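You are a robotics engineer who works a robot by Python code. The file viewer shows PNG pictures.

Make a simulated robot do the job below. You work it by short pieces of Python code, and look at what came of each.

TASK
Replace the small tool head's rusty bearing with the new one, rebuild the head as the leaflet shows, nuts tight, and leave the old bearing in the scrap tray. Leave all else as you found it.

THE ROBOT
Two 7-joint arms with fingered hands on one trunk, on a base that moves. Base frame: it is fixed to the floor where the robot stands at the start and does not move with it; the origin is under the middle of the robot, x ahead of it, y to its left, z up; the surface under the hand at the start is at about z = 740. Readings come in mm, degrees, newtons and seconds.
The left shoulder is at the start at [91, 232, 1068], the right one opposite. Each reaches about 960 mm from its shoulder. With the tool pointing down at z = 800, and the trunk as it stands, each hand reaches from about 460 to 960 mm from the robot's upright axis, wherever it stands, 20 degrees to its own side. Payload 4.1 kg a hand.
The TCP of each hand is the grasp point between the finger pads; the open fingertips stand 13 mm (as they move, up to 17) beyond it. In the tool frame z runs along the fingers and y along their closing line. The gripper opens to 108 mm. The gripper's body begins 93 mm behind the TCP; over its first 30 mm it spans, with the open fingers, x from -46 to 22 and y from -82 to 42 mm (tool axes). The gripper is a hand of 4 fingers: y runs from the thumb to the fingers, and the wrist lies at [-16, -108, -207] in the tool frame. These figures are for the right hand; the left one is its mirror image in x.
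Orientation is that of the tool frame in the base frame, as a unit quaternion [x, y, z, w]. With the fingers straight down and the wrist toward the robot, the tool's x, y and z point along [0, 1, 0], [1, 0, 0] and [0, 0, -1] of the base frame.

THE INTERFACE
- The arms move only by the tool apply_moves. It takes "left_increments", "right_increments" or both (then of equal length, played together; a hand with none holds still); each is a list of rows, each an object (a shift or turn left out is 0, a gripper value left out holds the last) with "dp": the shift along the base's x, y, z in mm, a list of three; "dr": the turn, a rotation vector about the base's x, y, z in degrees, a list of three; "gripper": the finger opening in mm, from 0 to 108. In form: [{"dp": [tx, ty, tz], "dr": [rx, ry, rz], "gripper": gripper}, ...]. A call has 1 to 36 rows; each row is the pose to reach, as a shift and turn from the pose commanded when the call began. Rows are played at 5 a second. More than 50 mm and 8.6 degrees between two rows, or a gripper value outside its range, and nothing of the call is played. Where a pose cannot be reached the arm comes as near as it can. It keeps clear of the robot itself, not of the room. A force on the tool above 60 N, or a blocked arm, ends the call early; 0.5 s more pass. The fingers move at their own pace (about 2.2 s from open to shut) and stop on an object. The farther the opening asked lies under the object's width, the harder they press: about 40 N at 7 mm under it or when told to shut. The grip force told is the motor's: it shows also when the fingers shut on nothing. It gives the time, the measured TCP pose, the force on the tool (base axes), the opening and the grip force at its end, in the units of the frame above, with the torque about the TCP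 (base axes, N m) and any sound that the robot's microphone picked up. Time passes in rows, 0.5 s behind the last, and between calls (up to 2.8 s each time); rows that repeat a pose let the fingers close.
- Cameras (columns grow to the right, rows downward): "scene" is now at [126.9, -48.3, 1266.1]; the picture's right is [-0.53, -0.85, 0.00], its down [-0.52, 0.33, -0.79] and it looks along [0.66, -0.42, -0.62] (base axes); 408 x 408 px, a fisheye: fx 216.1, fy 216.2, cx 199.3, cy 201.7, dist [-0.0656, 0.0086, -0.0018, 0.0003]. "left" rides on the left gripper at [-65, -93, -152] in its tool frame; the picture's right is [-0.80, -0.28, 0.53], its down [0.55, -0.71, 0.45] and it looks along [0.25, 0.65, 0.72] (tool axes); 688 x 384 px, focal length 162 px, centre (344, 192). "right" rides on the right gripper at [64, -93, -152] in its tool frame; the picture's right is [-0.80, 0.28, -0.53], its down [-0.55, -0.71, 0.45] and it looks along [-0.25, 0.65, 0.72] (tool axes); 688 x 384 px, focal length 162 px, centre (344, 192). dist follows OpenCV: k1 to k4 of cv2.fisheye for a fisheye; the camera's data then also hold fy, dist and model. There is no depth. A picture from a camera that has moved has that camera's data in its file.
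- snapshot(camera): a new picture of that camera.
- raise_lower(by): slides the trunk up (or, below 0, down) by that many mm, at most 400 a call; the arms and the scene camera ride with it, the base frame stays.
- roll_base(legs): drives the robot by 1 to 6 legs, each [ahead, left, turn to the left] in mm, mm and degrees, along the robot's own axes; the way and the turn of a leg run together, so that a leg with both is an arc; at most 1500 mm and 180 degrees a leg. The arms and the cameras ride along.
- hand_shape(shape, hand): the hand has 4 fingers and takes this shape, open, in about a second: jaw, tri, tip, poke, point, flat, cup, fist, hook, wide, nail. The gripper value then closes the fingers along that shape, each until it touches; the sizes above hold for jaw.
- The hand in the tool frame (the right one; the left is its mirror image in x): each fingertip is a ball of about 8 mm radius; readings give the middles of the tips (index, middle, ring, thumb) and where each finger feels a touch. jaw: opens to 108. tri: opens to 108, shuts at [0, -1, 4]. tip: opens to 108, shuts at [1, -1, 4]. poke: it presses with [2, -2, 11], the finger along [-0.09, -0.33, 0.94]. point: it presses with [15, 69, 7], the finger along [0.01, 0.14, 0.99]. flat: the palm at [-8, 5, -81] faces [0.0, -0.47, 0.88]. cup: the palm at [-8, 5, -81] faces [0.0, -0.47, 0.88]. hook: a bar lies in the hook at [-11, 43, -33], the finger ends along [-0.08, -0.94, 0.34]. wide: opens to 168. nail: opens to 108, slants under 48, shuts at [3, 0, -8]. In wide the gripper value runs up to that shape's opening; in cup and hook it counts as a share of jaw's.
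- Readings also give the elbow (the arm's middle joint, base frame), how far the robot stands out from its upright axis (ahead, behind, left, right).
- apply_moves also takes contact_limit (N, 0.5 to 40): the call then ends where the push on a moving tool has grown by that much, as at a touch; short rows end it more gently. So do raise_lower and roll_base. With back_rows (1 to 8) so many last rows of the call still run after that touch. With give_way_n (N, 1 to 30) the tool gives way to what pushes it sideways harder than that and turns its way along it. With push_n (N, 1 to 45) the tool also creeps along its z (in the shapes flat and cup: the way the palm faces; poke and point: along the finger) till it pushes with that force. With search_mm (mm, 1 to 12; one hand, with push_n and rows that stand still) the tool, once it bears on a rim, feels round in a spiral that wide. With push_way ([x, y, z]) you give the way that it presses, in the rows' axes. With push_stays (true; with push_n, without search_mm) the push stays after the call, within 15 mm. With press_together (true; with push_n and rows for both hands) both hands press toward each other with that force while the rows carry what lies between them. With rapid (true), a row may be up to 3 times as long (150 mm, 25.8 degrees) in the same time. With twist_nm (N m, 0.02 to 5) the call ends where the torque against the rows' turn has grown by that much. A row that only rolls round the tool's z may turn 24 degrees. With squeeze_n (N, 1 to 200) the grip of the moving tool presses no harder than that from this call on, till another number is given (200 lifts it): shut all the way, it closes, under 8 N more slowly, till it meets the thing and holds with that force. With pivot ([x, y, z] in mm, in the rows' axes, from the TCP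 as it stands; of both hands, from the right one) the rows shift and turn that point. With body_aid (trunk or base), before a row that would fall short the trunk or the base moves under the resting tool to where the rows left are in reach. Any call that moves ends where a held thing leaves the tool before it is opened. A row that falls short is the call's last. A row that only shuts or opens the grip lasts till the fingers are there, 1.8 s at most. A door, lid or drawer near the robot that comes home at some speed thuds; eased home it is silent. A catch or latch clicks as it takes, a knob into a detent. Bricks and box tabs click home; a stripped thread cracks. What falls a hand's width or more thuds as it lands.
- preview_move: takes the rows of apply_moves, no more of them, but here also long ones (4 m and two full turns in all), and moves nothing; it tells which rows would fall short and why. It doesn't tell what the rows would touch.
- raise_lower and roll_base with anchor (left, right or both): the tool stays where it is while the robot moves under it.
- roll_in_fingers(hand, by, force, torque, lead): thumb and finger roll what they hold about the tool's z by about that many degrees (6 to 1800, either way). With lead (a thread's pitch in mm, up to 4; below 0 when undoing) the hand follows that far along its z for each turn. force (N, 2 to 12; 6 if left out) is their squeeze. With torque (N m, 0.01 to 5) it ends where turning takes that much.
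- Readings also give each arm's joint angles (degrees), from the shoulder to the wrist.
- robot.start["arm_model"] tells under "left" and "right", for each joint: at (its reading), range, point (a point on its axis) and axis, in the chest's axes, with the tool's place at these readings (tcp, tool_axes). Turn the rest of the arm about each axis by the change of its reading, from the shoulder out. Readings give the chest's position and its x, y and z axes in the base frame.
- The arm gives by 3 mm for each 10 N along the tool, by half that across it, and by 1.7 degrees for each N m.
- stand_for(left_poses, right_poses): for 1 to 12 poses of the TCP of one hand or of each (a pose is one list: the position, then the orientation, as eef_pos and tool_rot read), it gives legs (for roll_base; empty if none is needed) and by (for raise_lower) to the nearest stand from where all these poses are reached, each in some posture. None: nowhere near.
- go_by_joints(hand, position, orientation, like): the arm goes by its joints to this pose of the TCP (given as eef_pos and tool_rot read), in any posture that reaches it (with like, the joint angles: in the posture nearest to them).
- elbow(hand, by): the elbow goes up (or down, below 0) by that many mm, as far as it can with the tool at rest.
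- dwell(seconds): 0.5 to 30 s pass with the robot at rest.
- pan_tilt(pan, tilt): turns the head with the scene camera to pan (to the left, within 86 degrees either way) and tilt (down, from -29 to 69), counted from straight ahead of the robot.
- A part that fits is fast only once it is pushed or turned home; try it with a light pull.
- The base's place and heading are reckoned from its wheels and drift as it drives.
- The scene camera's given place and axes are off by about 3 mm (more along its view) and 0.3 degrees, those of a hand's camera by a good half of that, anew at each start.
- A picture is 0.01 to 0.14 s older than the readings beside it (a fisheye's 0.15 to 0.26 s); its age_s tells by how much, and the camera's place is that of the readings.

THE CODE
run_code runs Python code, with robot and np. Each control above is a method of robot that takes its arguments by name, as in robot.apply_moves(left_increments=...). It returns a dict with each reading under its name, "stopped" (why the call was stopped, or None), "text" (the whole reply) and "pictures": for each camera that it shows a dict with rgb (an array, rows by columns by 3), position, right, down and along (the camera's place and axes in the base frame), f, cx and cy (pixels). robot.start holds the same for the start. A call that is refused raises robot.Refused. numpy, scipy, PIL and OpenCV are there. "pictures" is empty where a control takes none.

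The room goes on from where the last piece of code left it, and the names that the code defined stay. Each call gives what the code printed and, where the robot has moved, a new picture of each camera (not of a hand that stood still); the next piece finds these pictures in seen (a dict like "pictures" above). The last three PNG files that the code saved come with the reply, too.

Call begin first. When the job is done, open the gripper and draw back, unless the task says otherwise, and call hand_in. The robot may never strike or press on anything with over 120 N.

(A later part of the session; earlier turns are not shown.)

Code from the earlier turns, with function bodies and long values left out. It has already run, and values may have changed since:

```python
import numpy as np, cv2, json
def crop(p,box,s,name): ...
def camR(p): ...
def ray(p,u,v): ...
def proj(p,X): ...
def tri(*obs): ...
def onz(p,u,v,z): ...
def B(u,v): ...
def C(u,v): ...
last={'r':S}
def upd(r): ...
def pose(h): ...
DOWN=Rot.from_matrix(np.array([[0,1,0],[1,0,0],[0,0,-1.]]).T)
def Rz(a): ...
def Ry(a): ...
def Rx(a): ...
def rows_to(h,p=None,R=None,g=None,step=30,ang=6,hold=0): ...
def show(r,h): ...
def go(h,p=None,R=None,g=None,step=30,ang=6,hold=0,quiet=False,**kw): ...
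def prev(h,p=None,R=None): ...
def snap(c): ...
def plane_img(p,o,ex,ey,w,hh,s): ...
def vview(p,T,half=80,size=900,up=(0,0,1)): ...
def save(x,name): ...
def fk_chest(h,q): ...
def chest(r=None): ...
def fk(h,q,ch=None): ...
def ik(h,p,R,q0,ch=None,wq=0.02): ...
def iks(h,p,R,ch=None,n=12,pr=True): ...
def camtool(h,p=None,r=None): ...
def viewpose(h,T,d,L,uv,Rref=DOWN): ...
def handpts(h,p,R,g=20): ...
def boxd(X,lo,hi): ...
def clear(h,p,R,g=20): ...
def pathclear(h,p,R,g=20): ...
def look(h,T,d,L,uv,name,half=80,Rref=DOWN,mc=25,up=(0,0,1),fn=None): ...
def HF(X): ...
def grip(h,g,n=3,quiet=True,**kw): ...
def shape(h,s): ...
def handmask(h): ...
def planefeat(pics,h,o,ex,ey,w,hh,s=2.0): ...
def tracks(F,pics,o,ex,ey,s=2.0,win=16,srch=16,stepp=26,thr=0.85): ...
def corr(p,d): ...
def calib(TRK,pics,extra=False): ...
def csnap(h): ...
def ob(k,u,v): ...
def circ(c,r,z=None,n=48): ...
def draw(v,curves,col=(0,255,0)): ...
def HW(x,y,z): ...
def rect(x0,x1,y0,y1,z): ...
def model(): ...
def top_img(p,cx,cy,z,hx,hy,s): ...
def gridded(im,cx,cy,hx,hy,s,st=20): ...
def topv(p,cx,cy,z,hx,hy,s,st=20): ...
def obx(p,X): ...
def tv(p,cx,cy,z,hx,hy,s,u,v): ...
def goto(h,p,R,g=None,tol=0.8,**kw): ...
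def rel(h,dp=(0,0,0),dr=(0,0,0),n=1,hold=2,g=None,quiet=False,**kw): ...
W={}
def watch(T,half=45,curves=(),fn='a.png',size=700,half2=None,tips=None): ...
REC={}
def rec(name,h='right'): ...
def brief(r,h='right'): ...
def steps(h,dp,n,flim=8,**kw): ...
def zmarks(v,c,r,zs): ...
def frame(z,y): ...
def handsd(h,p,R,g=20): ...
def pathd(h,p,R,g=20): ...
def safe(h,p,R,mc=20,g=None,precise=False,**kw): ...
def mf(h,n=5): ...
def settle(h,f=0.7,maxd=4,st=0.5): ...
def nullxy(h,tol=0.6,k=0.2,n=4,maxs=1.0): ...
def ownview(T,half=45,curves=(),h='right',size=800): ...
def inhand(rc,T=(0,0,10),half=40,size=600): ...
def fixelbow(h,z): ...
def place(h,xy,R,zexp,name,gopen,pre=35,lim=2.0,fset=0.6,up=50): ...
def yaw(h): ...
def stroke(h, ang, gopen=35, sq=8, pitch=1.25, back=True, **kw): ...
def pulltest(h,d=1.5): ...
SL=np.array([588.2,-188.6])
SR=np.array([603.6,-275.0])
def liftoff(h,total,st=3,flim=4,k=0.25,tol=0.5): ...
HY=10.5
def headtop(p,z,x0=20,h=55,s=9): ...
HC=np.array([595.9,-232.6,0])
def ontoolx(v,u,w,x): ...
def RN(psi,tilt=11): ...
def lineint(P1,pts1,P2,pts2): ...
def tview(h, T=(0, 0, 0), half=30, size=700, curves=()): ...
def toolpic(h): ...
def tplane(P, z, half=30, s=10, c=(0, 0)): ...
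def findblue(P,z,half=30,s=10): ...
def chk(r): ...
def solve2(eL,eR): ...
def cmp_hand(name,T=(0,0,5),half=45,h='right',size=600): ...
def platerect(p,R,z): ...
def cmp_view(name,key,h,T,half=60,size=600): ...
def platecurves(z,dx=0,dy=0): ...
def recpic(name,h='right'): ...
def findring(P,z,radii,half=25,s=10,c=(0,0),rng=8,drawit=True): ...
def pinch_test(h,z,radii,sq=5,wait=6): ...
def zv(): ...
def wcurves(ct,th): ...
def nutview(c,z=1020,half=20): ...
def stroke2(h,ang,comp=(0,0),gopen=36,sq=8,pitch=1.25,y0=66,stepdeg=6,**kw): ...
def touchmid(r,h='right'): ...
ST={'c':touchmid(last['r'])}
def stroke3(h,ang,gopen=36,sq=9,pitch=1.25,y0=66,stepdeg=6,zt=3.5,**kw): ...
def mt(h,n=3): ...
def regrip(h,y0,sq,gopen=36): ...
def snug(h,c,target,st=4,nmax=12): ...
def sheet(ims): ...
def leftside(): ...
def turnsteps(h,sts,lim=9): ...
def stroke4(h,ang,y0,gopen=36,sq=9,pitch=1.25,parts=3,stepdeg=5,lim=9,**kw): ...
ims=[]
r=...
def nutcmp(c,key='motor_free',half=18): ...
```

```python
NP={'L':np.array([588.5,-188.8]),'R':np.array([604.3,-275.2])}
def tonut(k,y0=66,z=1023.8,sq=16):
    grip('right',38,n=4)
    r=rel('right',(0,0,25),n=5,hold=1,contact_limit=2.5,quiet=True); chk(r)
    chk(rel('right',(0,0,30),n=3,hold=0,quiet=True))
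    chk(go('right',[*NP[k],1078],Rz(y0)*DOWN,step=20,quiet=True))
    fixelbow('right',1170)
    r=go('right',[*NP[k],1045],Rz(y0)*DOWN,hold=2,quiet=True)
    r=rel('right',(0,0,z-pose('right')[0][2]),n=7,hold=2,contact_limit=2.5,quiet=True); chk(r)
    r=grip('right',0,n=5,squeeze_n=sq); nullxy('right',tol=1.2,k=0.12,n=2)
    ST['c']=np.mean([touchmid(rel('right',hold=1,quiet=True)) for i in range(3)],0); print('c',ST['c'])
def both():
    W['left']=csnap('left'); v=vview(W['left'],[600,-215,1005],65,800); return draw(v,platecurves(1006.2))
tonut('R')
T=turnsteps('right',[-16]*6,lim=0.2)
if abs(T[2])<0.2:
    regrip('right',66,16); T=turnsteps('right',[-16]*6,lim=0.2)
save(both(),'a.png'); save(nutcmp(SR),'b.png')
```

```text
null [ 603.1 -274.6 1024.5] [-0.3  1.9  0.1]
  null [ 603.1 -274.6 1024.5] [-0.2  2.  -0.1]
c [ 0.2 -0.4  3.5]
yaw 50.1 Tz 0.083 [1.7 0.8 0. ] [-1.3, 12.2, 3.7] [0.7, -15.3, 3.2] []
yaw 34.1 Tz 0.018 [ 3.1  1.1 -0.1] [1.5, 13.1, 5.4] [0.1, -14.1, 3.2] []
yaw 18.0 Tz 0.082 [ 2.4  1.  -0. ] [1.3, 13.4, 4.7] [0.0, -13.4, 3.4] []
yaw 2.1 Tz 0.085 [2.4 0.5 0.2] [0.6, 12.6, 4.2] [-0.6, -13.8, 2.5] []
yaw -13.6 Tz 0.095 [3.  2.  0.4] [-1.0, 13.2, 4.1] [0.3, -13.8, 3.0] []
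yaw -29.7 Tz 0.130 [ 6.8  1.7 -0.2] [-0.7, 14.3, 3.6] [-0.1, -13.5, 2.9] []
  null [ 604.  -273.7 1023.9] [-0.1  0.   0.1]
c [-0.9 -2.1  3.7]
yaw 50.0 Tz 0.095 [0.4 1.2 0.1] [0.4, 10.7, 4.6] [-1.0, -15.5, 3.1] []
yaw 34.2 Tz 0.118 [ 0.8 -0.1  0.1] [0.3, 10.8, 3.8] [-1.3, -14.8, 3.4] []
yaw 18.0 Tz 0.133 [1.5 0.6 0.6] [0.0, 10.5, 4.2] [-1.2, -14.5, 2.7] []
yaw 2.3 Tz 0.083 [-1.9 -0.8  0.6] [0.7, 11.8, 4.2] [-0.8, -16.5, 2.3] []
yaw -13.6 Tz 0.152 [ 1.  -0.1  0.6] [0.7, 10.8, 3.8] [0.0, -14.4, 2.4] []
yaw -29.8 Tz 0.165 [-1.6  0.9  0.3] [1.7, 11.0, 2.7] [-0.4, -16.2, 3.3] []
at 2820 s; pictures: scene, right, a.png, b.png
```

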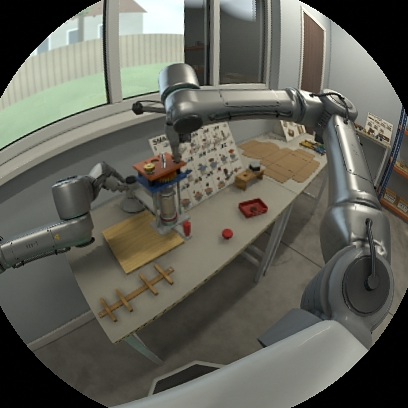

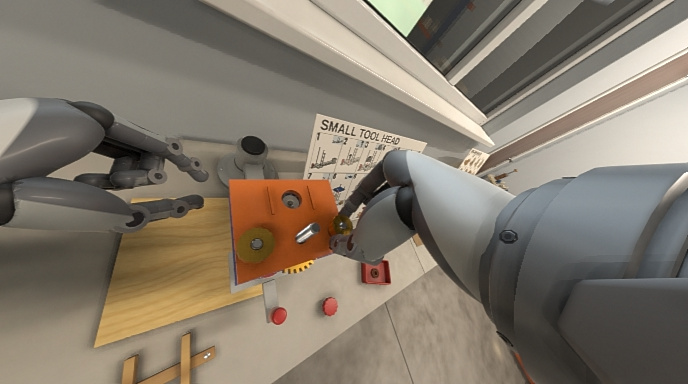

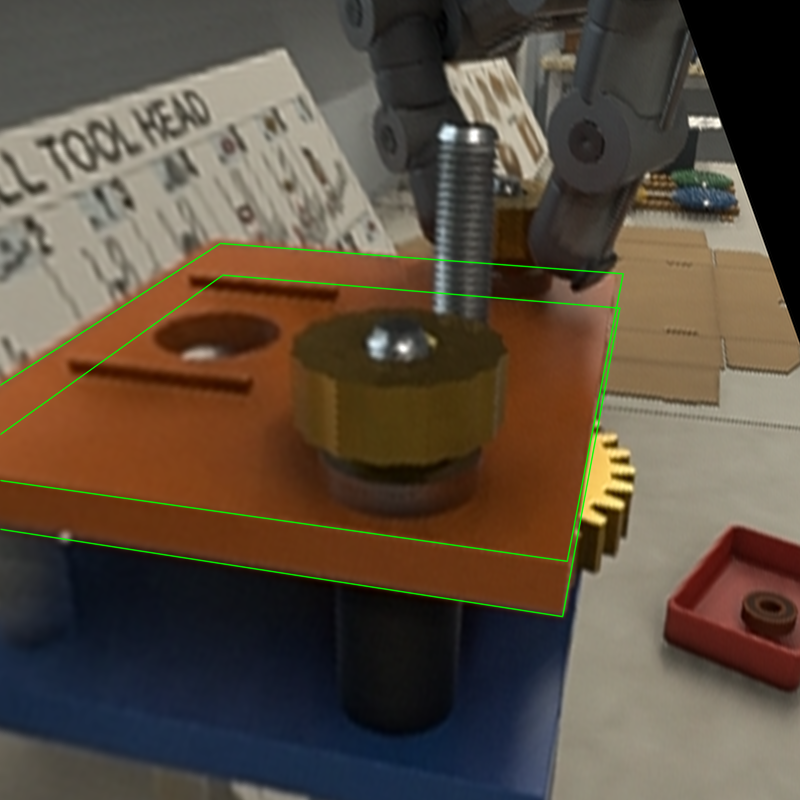

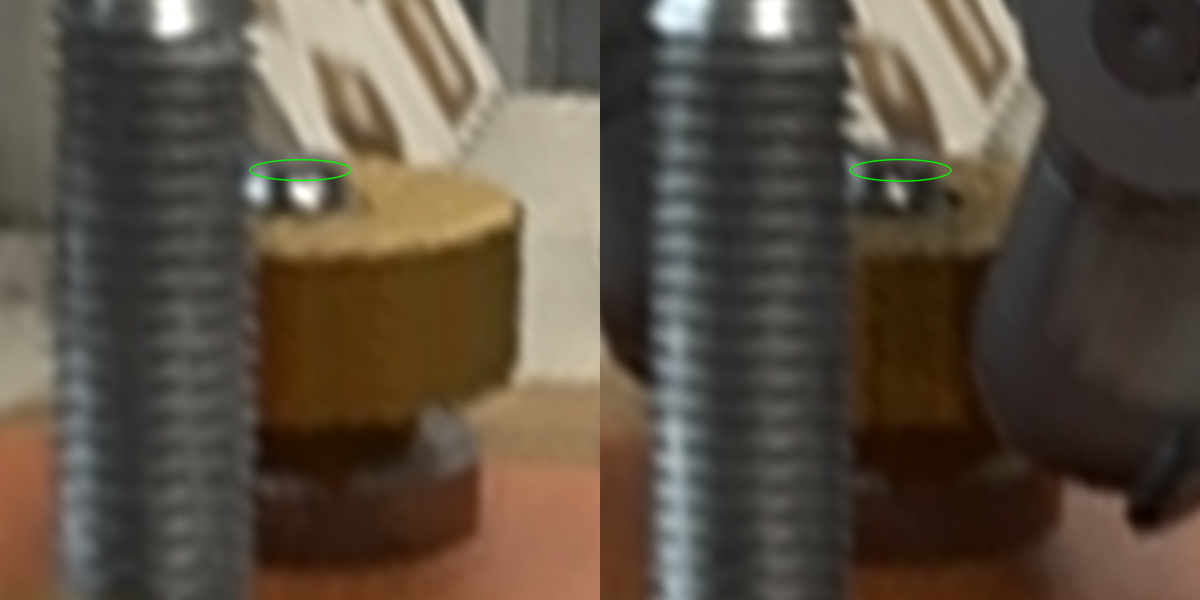

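```python
tonut('L',y0=60,sq=20)
T=turnsteps('right',[-10]*9,lim=0.195)
if abs(T[2])<0.195:
    regrip('right',60,20); T=turnsteps('right',[-10]*9,lim=0.195)
save(np.hstack([both(),cv2.resize(nutcmp(SL),(1000,500))[np.minimum(np.arange(800),499)]]),'a.png')
```

```text
elbow [324.1, -523.4, 1167.4] [85.7, 73.8, -50.2, 113.5, 109.4, -71.7, 4.3] [589.0, -189.5, 1077.0]
  null [ 586.  -187.6 1021.3] [-4.7  3.3 -0.2]
  null [ 586.  -187.6 1021.3] [-5.3  3.1 -0.1]
c [ 0.2 -0.8  3. ]
yaw 50.5 Tz 0.182 [-2.2  2.9  0. ] [-0.2, 12.5, 4.2] [0.0, -13.1, 1.7] []
yaw 40.5 Tz 0.128 [ 0.5  3.4 -0.1] [2.1, 13.0, 4.0] [0.0, -14.2, 2.2] []
yaw 30.3 Tz 0.168 [-1.4  1.8 -0.1] [0.9, 12.3, 3.9] [-0.3, -13.9, 3.3] []
yaw 20.6 Tz 0.160 [-1.   1.4  0.1] [-0.3, 13.7, 4.6] [0.3, -13.5, 3.0] []
yaw 10.3 Tz 0.173 [ 0.6  3.7 -0.1] [0.8, 13.1, 4.0] [-0.6, -13.1, 3.0] []
yaw 0.0 Tz 0.153 [2.4 7.7 0.2] [-0.3, 12.9, 3.1] [-1.8, -13.3, 1.7] []
  null [ 588.8 -185.9 1023.7] [ 2.1 -1.6  0.1]
  null [ 588.7 -186.4 1023.6] [ 2.1 -0.8  0.5]
  null [ 588.6 -186.4 1023.6] [ 1.6 -0.9  0.3]
c [ 1.1 -1.   4.1]
yaw 50.3 Tz 0.138 [ 2.5 -0.5  0.5] [3.9, 11.7, 4.4] [0.1, -13.7, 3.3] []
yaw 40.7 Tz 0.230 [ 2.1 -0.6  0.4] [3.0, 12.4, 4.0] [0.4, -13.5, 3.5] []
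at 2888 s; pictures: scene, right, a.png
```

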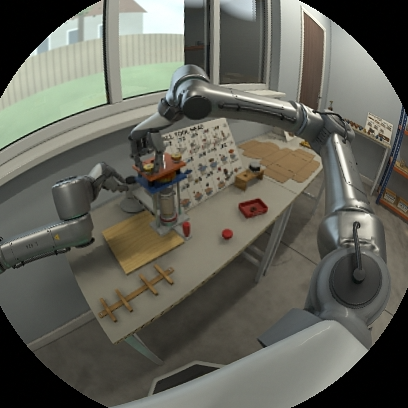

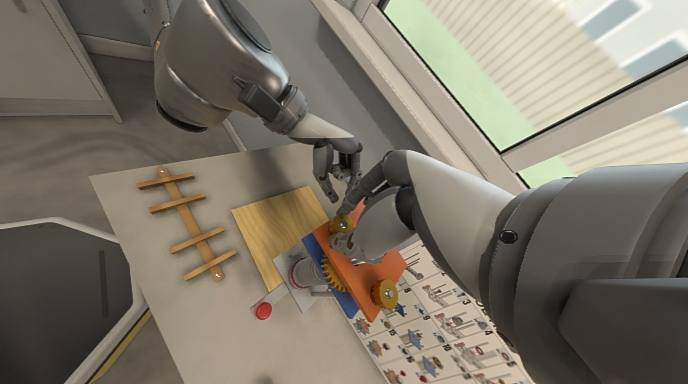

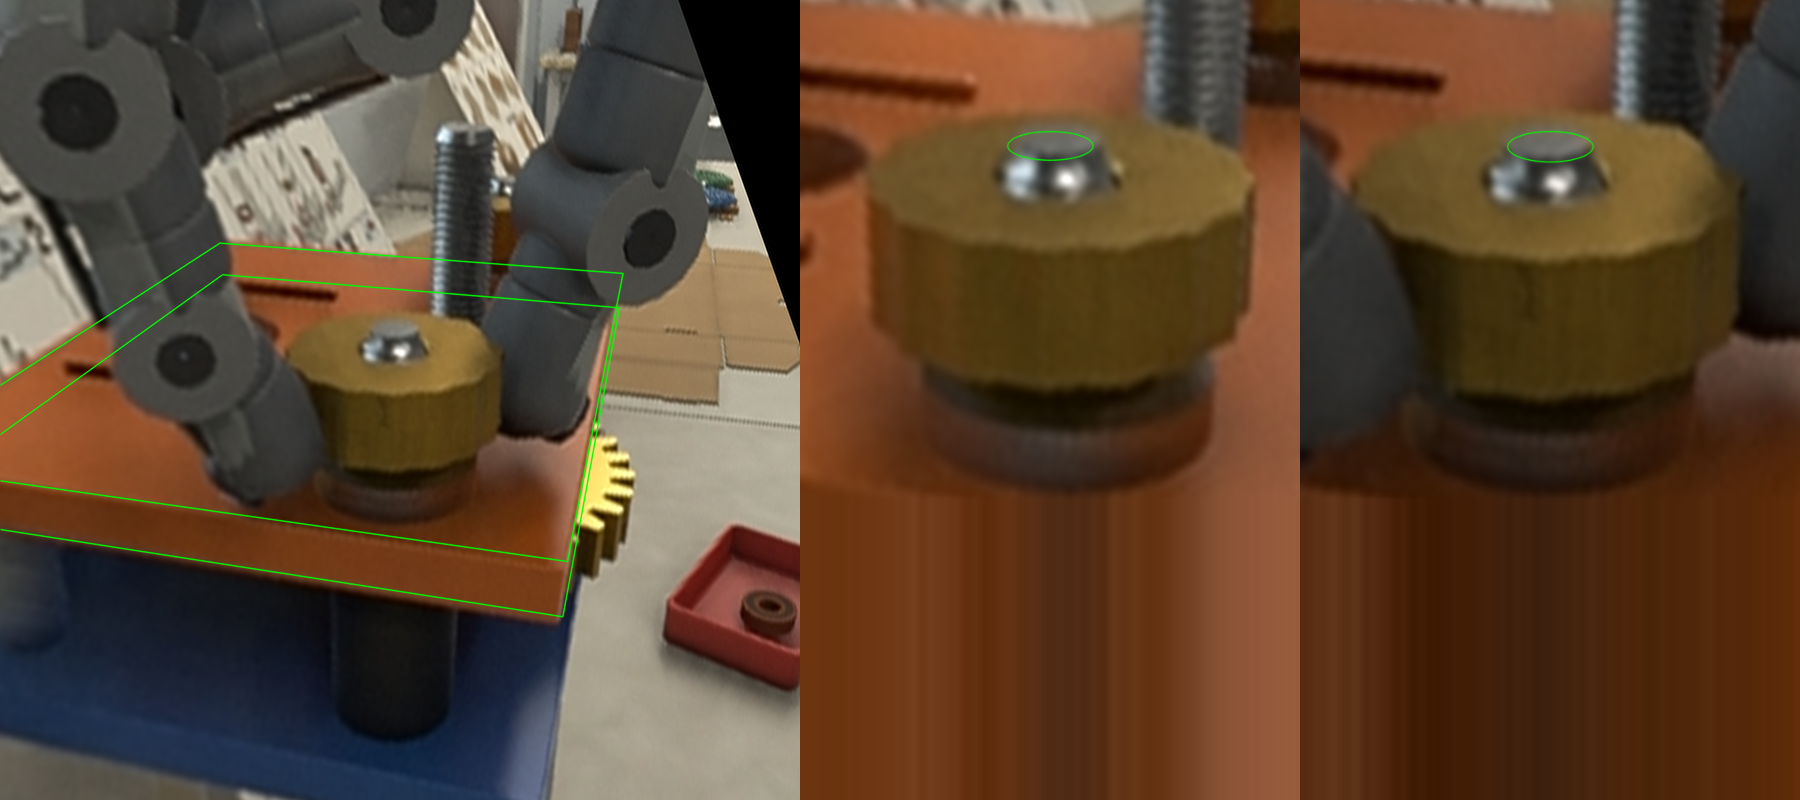

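```python
T=turnsteps('right',[-5,-5],lim=0.25)
tonut('R',y0=60,sq=20)
T=turnsteps('right',[-8]*10,lim=0.205)
save(both(),'a.png')
```

```text
yaw 35.6 Tz 0.220 [ 2.2 -0.5  0.7] [2.7, 12.3, 5.3] [-0.5, -13.7, 3.4] []
yaw 30.5 Tz 0.228 [0.1 0.2 0.3] [3.3, 11.8, 5.3] [1.2, -14.9, 3.4] []
  null [ 604.6 -273.3 1022.4] [1.1 0.6 0.1]
  null [ 604.7 -273.3 1022.5] [ 1.2 -0.  -0. ]
c [-0.4 -0.8  3. ]
yaw 52.2 Tz 0.093 [1.  3.4 0.1] [0.2, 11.6, 3.7] [-0.9, -14.0, 1.7] []
yaw 44.2 Tz 0.158 [2.3 3.4 0. ] [0.9, 12.9, 4.2] [-0.6, -14.8, 1.5] []
yaw 36.2 Tz -0.018 [-9.7  9.9 -0.2] [1.2, 8.4, 2.7] [-2.9, -13.5, 2.1] []
at 2927 s; pictures: scene, right, a.png
```

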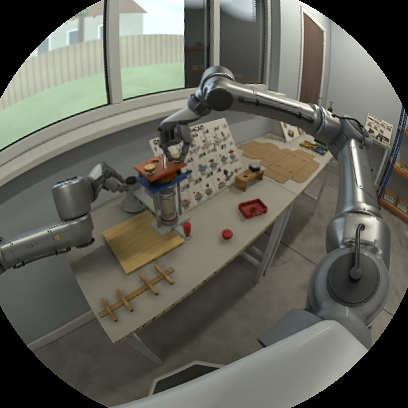

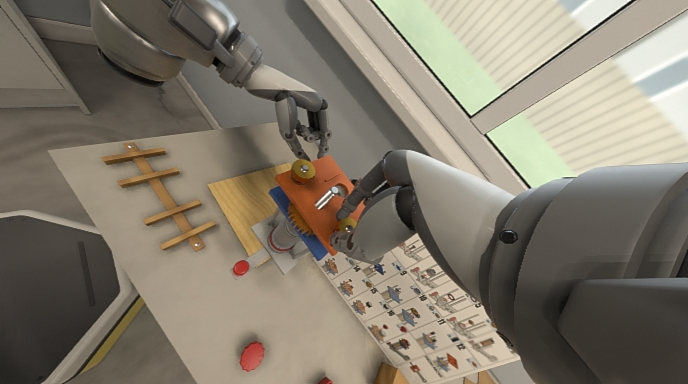

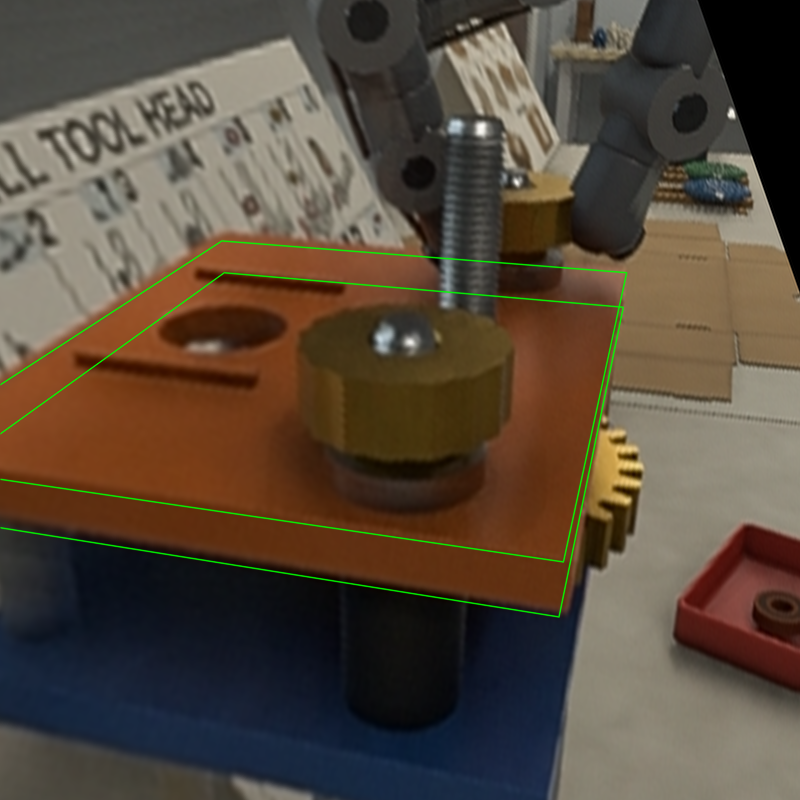

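```python
r=grip('right',38,n=5,quiet=False); print(r['chest position'],r['right_elbow'],r['right_joint angles'])
P=toolpic('right'); c,im=findring(P,pose('right')[0][2]-1025.3,(13.3,4),rng=6); print(c)
W['left']=csnap('left')
save(np.hstack([im,vview(W['left'],[603.9,-274.7,1020],35,500)['rgb']]),'a.png')
```

```text
right pos [ 600.2 -267.  1022.5] rv [ 0.4  0.1 36.2] F [-0.5, 0.1, 0.4] T [0.01, -0.04, 0.0] w 39.9 gf 0.0 stop None t 2929.6
    left_mean force: [-0.01, 0.11, -0.1] | right_mean force: [-1.33, 2.19, -0.24] | right joints allow a turn about the tool's z of: [180.0, -180.0]
[4.3, -1.5, 1055.9] [267.0, -567.0, 1152.9] [76.9, 83.6, -53.3, 121.2, 94.6, -64.9, 23.7]
[-5.8  2.8]
at 2930 s; pictures: scene, right, a.png
```

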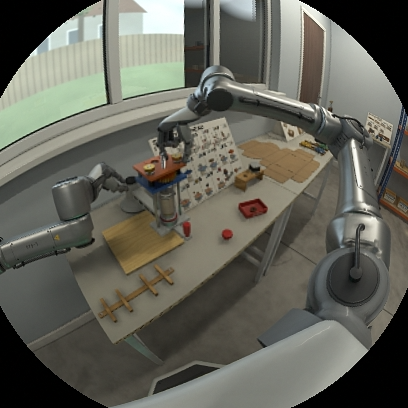

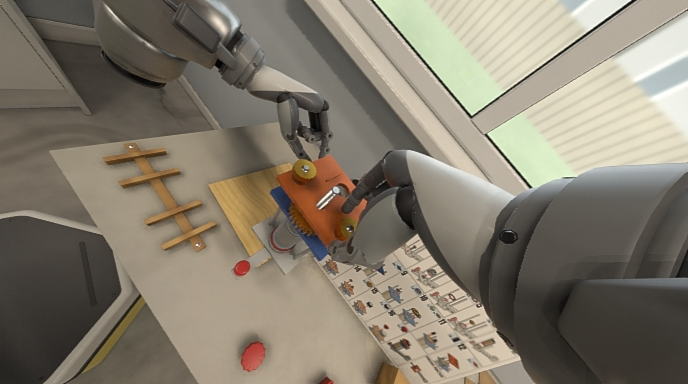

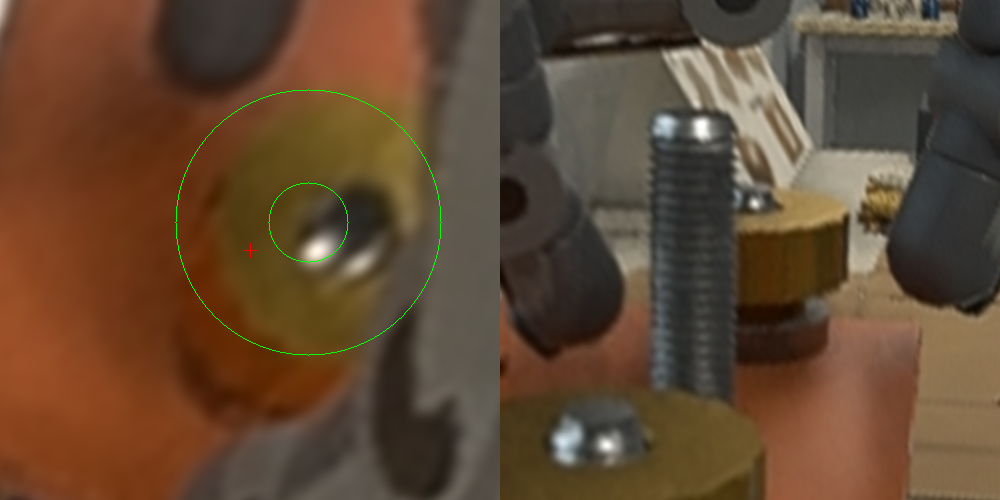

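```python
goto('right',[604.3,-274.8,1023.3],Rz(36)*DOWN,contact_limit=3)
P=toolpic('right'); c,im=findring(P,pose('right')[0][2]-1025.3,(13.3,),rng=6); print(c)
save(np.hstack([im,tplane(recpic('nutR_seat'),-1.5,25)]),'a.png')
```

```text
right pos [ 605.2 -274.5 1023.9] rv [ 0.2 -0.1 36.2] F [0.2, 0.0, 0.3] T [-0.01, -0.01, -0.02] w 39.9 gf 0.1 stop None t 2932.7
    left_mean force: [0.23, 0.36, -0.05] | right_mean force: [0.67, 0.1, -0.12] | right joints allow a turn about the tool's z of: [180.0, -180.0]
[-2.   2.4]
at 2933 s; pictures: scene, right, a.png
```

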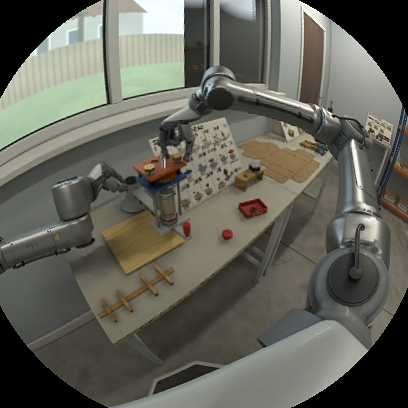

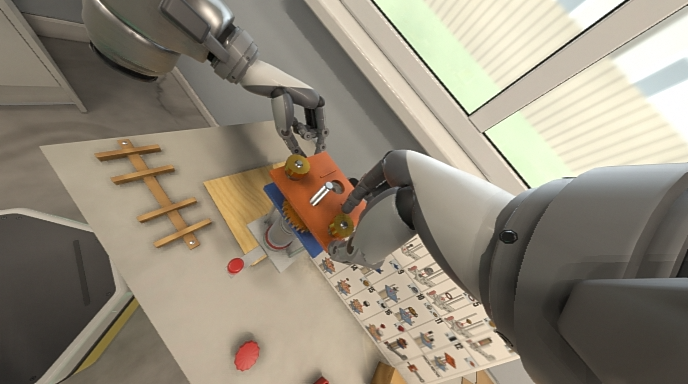

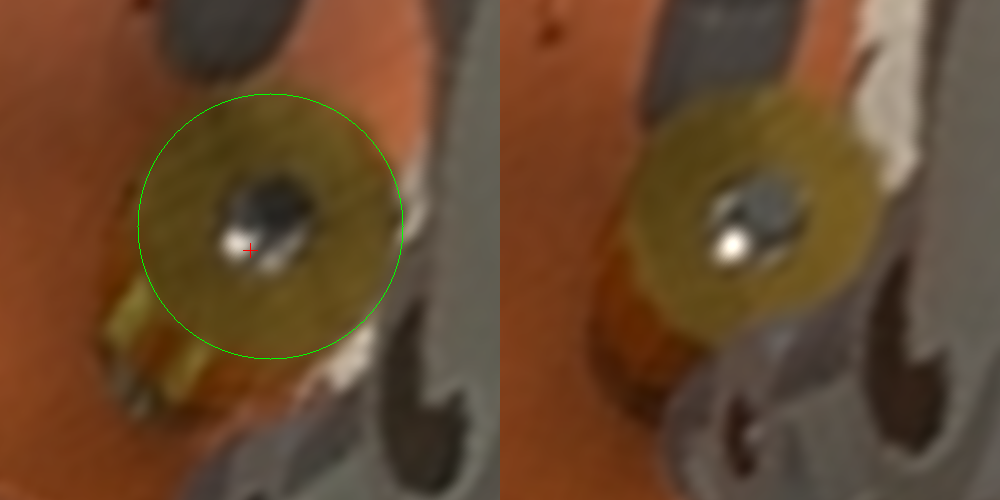

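```python
p,R=pose('right'); rel('right',R.apply([-1.2,0,0]),hold=2,quiet=True)
r=grip('right',0,n=5,squeeze_n=17); nullxy('right',tol=1.2,k=0.12,n=2)
ST['c']=np.mean([touchmid(rel('right',hold=1,quiet=True)) for i in range(3)],0); print('c',ST['c'])
T=turnsteps('right',[-8]*8,lim=0.21)
save(both(),'a.png')
```

```text
null [ 606.8 -275.6 1021.5] [ 0.9 -0.7  0.1]
c [-0.  -0.7  3.3]
yaw 28.2 Tz 0.048 [ 0.5 -2.9  0. ] [2.6, 12.7, 3.3] [0.8, -13.8, 3.0] []
yaw 20.1 Tz 0.110 [ 2.1 -2.8  0.2] [3.3, 11.4, 3.5] [2.1, -15.1, 2.7] []
yaw 11.7 Tz 0.010 [-2.1 -5.9 -0. ] [3.6, 8.9, 2.8] [3.6, -12.4, 2.5] []
Traceback (most recent call last):
  File "code207", line 4, in <module>
    T=turnsteps('right',[-8]*8,lim=0.21)
  File "code193", line 5, in turnsteps
    T,F=mt(h,4); print('yaw %.1f'%yaw(h),'Tz %.3f'%T[2],F,last['r']['right_touch'][0],last['r']['right_touch'][3],[l for l in r['text'].split('\n') if 'sound' in l or 'crack' in l])
                                                          ~~~~~~~~~^^^^^^^^^^^^^^^
KeyError: 'right_touch'
at 2956 s; pictures: scene, right
```

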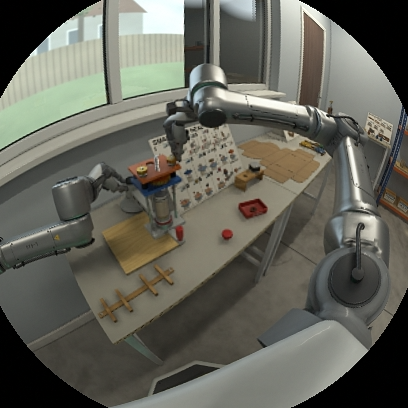

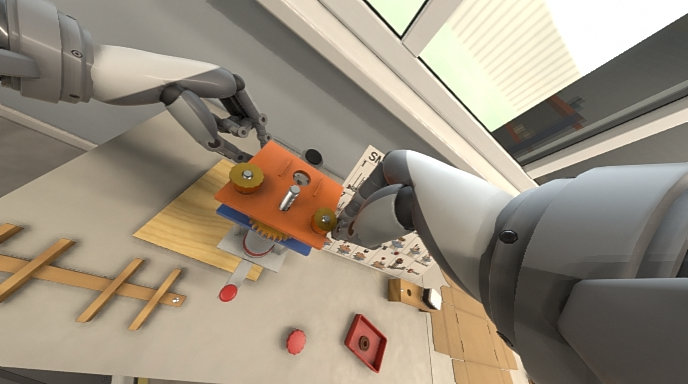

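```python
r=upd(robot.dwell(seconds=1)); show(r,'right'); show(r,'left')
r=rel('right',(0,-4,45),n=6,hold=2,contact_limit=3,quiet=True); brief(r)
W['right']=csnap('right'); W['left']=csnap('left')
save(np.hstack([topv(W['right'],610,-225,1025.3,80,80,5,20),cv2.resize(both(),(800,800))]),'a.png')
```

```text
right pos [ 607.1 -278.8 1023.1] rv [0.4 0.2 4.1] F [0.2, -0.5, -0.6] T [0.0, 0.0, 0.02] w 0.0 gf 17.4 stop None t 2959.3
    left_mean force: [0.06, -0.26, -0.08] | right_mean force: [0.07, -0.22, 0.18]
left pos [ 671.6 -127.2  948.8] rv [-39.6 -17.4  -4.4] F [0.0, -0.2, 0.1] T [-0.01, 0.02, 0.0] w 15.1 gf 0.1 stop None t 2959.3
    left_mean force: [0.06, -0.26, -0.08] | right_mean force: [0.07, -0.22, 0.18]
[ 608.  -281.6 1067.3] F [0.0, 0.08, -0.43] T [-0.05, -0.01, 0.0] w 0.0 gf 17.0
at 2962 s; pictures: scene, right, a.png
```

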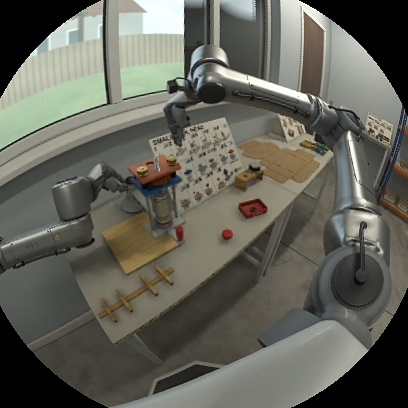

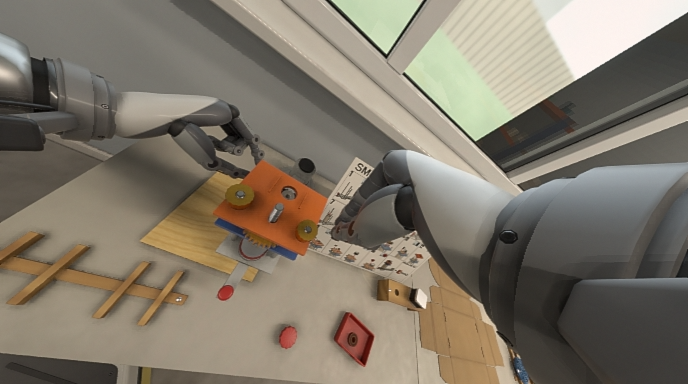

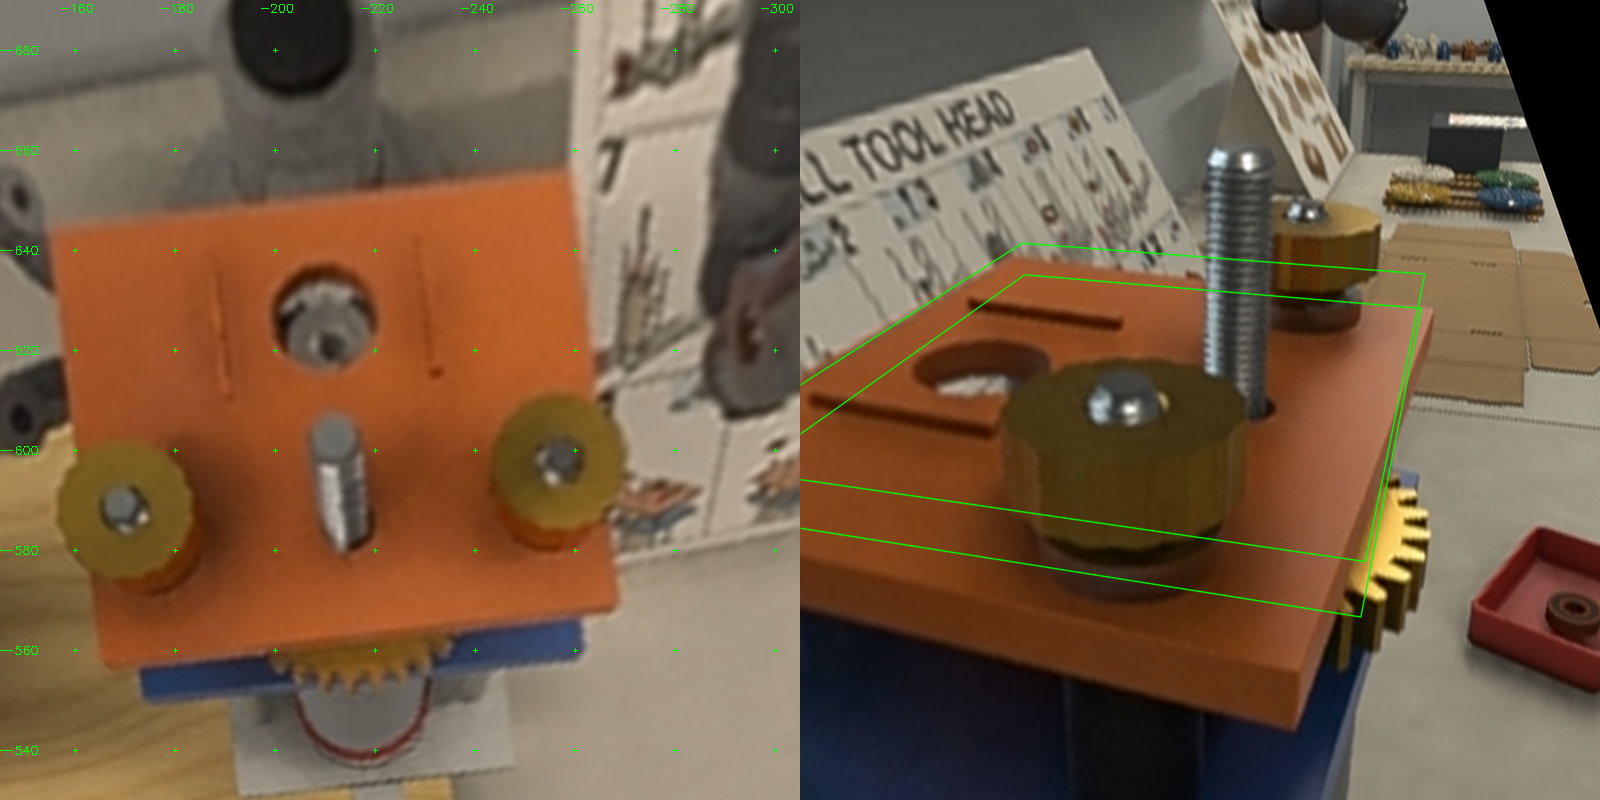

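```python
S=snap('scene')
T0=[508,-223,850]
va=vview(W['right'],T0,60,600); vb=vview(S,T0,60,600)
save(np.hstack([va['rgb'],vb['rgb']]),'a.png')
print(W['right']['position'])
```

```text
[ 508.5 -223.7 1220.8]
at 2964 s; pictures: a.png
```

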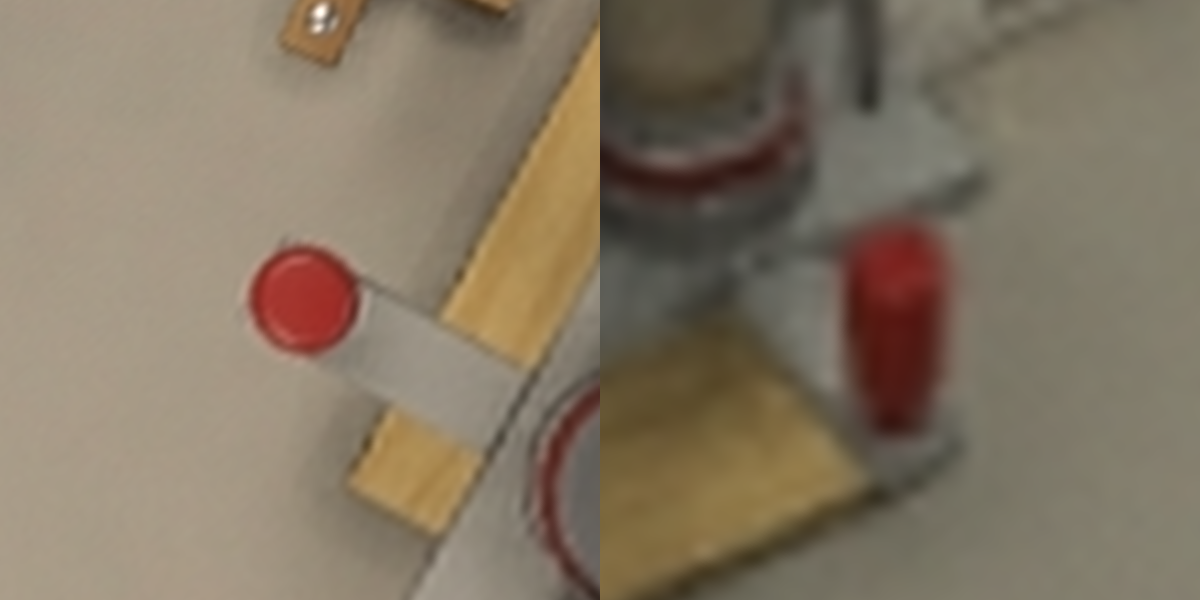

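```python
HC0,HY0=HC.copy(),HY
POST=np.array([859,-183.,0])
def sethead(da):
    global HC,HY
    HC=POST+Rz(da).apply(HC0-POST); HY=HY0+da
sethead(-4); print(HC,HY)
RH=Rz(97)*DOWN*Ry(-22)
grip('right',36,n=4)
for p in ([500,-330,1060],[495,-260,960],[503,-224,890],[508,-223.5,850]):
    print(p,clear('right',np.array(p,float),RH,36),handsd('right',p,RH,36)); prev('right',p,RH)
```

```text
[ 593.1 -214.1    0. ] 6.5
[500, -330, 1060] {'head': 56, 'top': 73, 'handle': 191, 'table': 289, 'leaf': 282} 170.76563987537497
every row is in reach
right fingertips at the last pose, as now bent (base frame): [[497.0, -306.0, 1056.0], [488.0, -336.0, 1111.0], [501.0, -339.0, 1126.0], [504.0, -356.0, 1059.0]]
[495, -260, 960] {'head': 36, 'top': 53, 'handle': 80, 'table': 189, 'leaf': 246} 113.6787419972147
every row is in reach
right fingertips at the last pose, as now bent (base frame): [[492.0, -236.0, 956.0], [483.0, -266.0, 1011.0], [496.0, -269.0, 1026.0], [499.0, -286.0, 959.0]]
[503, -224, 890] {'head': 24, 'top': 53, 'handle': 14, 'table': 119, 'leaf': 214} 111.60063440330356
every row is in reach
right fingertips at the last pose, as now bent (base frame): [[500.0, -200.0, 886.0], [491.0, -230.0, 941.0], [504.0, -233.0, 956.0], [507.0, -250.0, 889.0]]
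[508, -223.5, 850] {'head': 19, 'top': 61, 'handle': 5, 'table': 79, 'leaf': 192} 124.03614478322439
every row is in reach
right fingertips at the last pose, as now bent (base frame): [[505.0, -199.0, 846.0], [496.0, -230.0, 901.0], [509.0, -232.0, 916.0], [512.0, -250.0, 849.0]]
at 2967 s; pictures: scene, right
```

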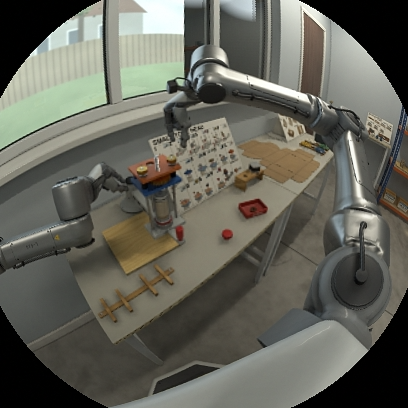

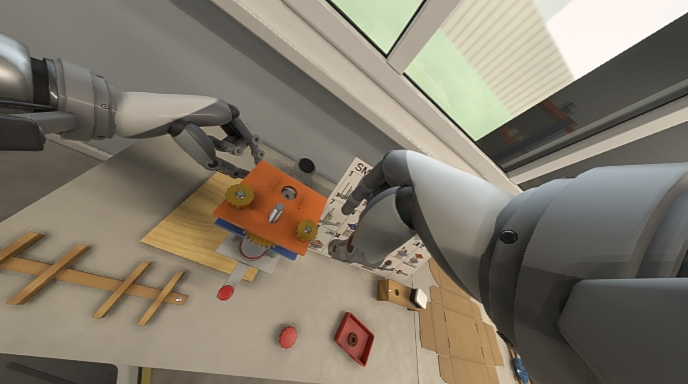

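```python
safe('right',[540,-340,1085],Rz(30)*DOWN,mc=5)
safe('right',[490,-330,1040],RH,mc=15)
safe('right',[490,-240,940],RH,mc=15)
goto('right',[503,-224,885],RH)
r=go('right',[508,-223.5,851],RH,step=5,hold=2,contact_limit=3)
W['right']=csnap('right')
v=vview(W['right'],[508,-223.5,850],45,700)
p,R=pose('right')
save(draw(v,[circ([p[0],p[1],857],10.7)]),'a.png')
```

```text
right pos [ 539.2 -339.4 1085.5] rv [ 0.1 -0.2 29.7] F [0.1, 0.5, -0.4] T [-0.02, 0.01, 0.01] w 33.3 gf 0.0 stop None t 2969.0
    right joints allow a turn about the tool's z of: [170.0, -180.0]
right pos [ 488.8 -331.  1040.1] rv [-16.9 -18.8  95.9] F [0.1, 0.0, 0.3] T [-0.01, -0.01, 0.05] w 33.3 gf 0.1 stop None t 2971.8
    right joints allow a turn about the tool's z of: [50.0, -150.0]
right pos [ 489.3 -239.1  940.5] rv [-16.3 -18.3  95.8] F [-0.5, 0.7, 0.4] T [0.0, 0.0, -0.02] w 33.3 gf 0.0 stop None t 2973.5
    right joints allow a turn about the tool's z of: [10.0, -150.0]
right pos [ 502.4 -223.7  885.1] rv [-16.4 -18.8  95.8] F [-0.1, 0.0, -0.6] T [0.04, 0.02, -0.01] w 33.3 gf 0.0 stop None t 2974.6
    left_mean force: [-0.02, 0.23, 0.02] | right_mean force: [0.36, -0.18, -0.39] | right joints allow a turn about the tool's z of: [20.0, -160.0]
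right pos [ 509.7 -224.9  851.2] rv [-16.4 -18.6  95.3] F [-0.3, -0.6, 0.8] T [0.0, 0.01, -0.03] w 33.3 gf 0.1 stop None t 2976.8
    left_mean force: [-0.17, 0.22, -0.08] | right_mean force: [0.57, -0.21, -0.02] | right joints allow a turn about the tool's z of: [30.0, -170.0]
at 2977 s; pictures: scene, right, a.png
```

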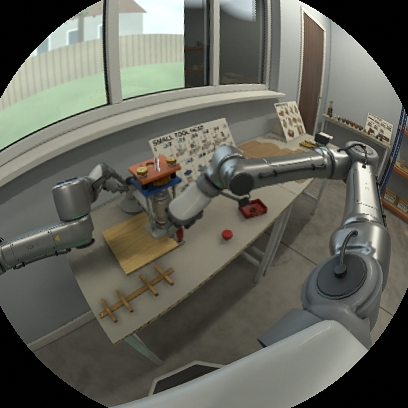

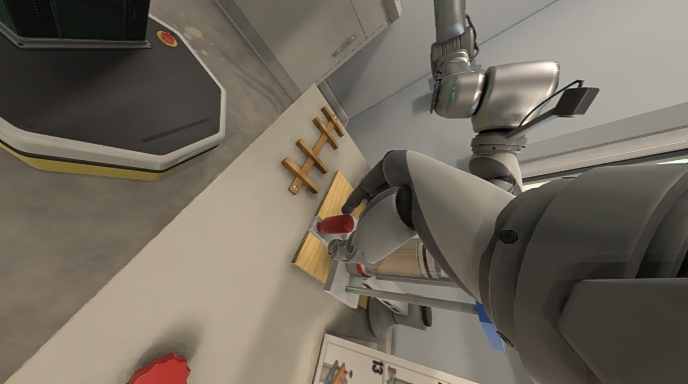

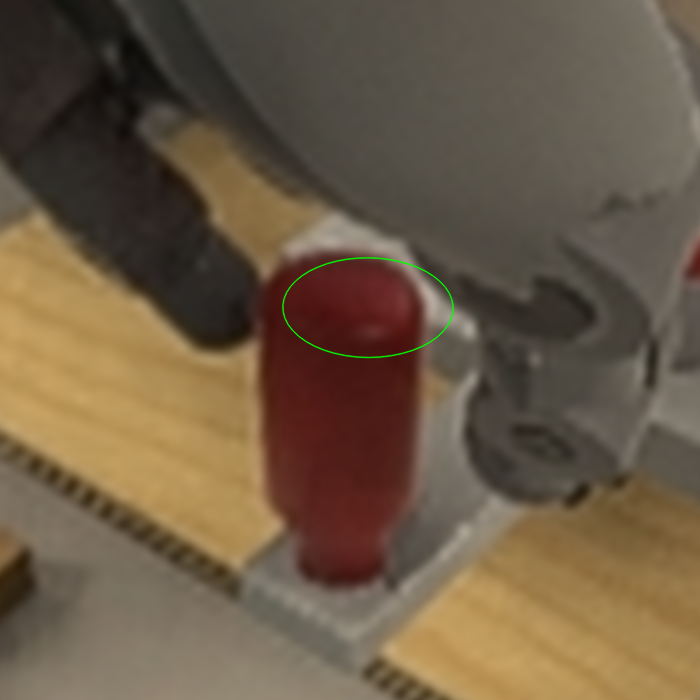

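```python
d=-2.5*v['right']; r=rel('right',[d[0],d[1],-3],n=2,hold=2,contact_limit=3,quiet=True); brief(r)
r=grip('right',0,n=5,squeeze_n=10); brief(r); print(r.get('right_touch'))
sethead(0)
def studpos():
    # left nut's top centre seen by the left camera, with the model ring of the original place
    W['left']=csnap('left'); v=vview(W['left'],[590,-185,1015],40,600); return draw(v,[circ([*SL[:2],1025.2],13.3),circ([*SL[:2],1028],3),circ([*SR[:2],1028],3)]+platecurves(1006.0)[:1])
ims=[]
for i in range(4):
    p,R=pose('right'); rad=(p-POST)*[1,1,0]; t=np.cross([0,0,1],rad); t/=np.linalg.norm(t)
    r=rel('right',t*5,(0,0,0.8),n=3,hold=4,quiet=True); brief(r); print(r.get('right_touch'))
    if np.linalg.norm(r['right_mean force'])>20: break
save(studpos(),'a.png')
```

```text
[ 507.5 -221.8  848.2] F [-0.12, 0.08, 0.17] T [0.01, 0.03, 0.01] w 33.3 gf 0.1  
[ 507.4 -221.7  847.8] F [-0.2, 0.69, -0.02] T [-0.03, -0.02, 0.04] w 18.2 gf 9.8  
[[0.6, 9.7, 5.1], None, None, [-0.8, -11.5, 2.3]]
[ 508.3 -228.   847.5] F [-0.41, 0.97, -0.03] T [0.07, 0.01, -0.01] w 18.1 gf 10.3  
[[1.5, 10.4, 4.9], None, None, [-0.7, -12.6, 2.5]]
[ 508.7 -233.5  847.5] F [-0.91, -0.16, -0.13] T [0.03, 0.02, 0.02] w 17.1 gf 10.5  
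[[1.5, 10.0, 4.9], None, None, [-0.2, -11.7, 3.0]]
[ 509.8 -238.5  847.2] F [-2.18, -0.31, -0.24] T [0.0, 0.02, 0.02] w 18.0 gf 10.8  
[[-0.1, 10.2, 5.6], None, None, [-1.0, -11.8, 2.9]]
[ 510.8 -243.2  848.1] F [-1.02, -1.06, -0.28] T [0.0, 0.01, -0.01] w 18.0 gf 9.8  
[[0.3, 8.8, 5.3], None, None, [-1.2, -11.4, 3.2]]
at 2988 s; pictures: scene, right, a.png
```

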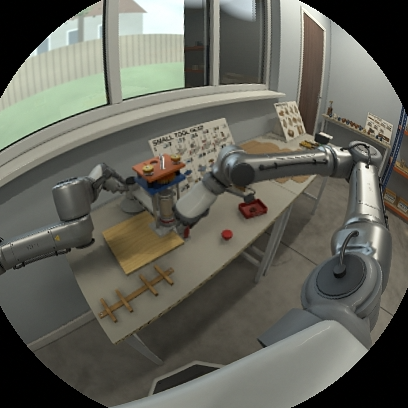

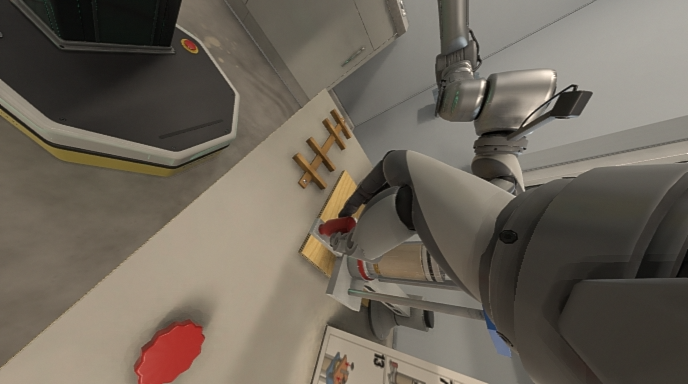

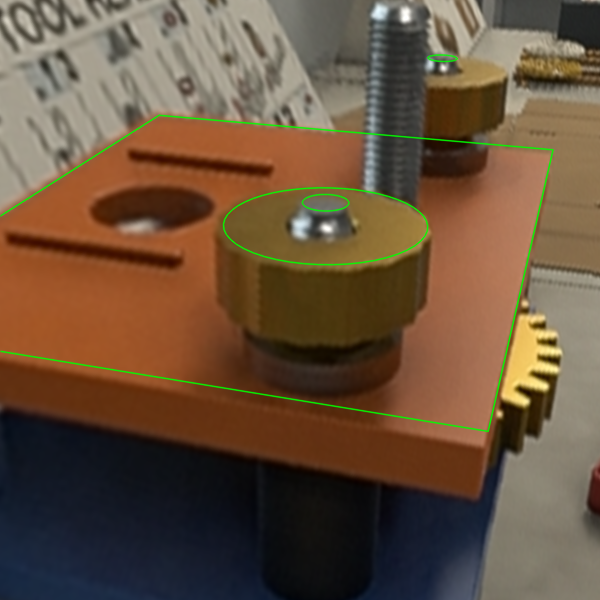

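```python
ims=[]
for i in range(3):
    p,R=pose('right'); rad=(p-POST)*[1,1,0]; t=np.cross([0,0,1],rad); t/=np.linalg.norm(t)
    r=rel('right',t*1.4+[-0.15,0,0],(0,0,0.2),n=1,hold=5,quiet=True); show(r,'right')
    ims.append(studpos())
save(np.hstack(ims),'a.png')
```

```text
right pos [ 511.  -244.7  847.8] rv [-16.1 -19.1  98.7] F [-0.6, -0.7, -0.1] T [0.01, 0.06, 0.02] w 16.5 gf 9.8 stop None t 2989.4
    left_mean force: [0.09, -0.09, 0.14] | right_mean force: [-1.18, -0.67, 0.23] | right_touch: [[0.3, 8.6, 5.0], -, -, [-1.3, -13.3, 3.1]] | right joints allow a turn about the tool's z of: [50.0, -160.0]
right pos [ 509.2 -244.4  847.6] rv [-16.1 -19.1  98.7] F [-1.4, 0.9, 0.2] T [0.02, -0.01, 0.03] w 17.0 gf 10.3 stop None t 2991.1
    left_mean force: [0.0, 0.04, -0.01] | right_mean force: [-1.44, 0.17, -0.01] | right_touch: [[-0.4, 9.5, 5.6], -, -, [-0.7, -12.9, 2.7]] | right joints allow a turn about the tool's z of: [60.0, -160.0]
right pos [ 511.3 -247.3  848.7] rv [-15.9 -19.4  99.3] F [-3.4, -0.2, -0.7] T [0.02, 0.03, 0.02] w 17.0 gf 10.2 stop None t 2992.8
    left_mean force: [0.0, 0.02, -0.1] | right_mean force: [-2.4, 0.82, 0.05] | right_touch: [[0.2, 9.1, 5.0], -, -, [-1.4, -12.0, 3.0]] | right joints allow a turn about the tool's z of: [60.0, -160.0]
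at 2993 s; pictures: scene, right, a.png
```

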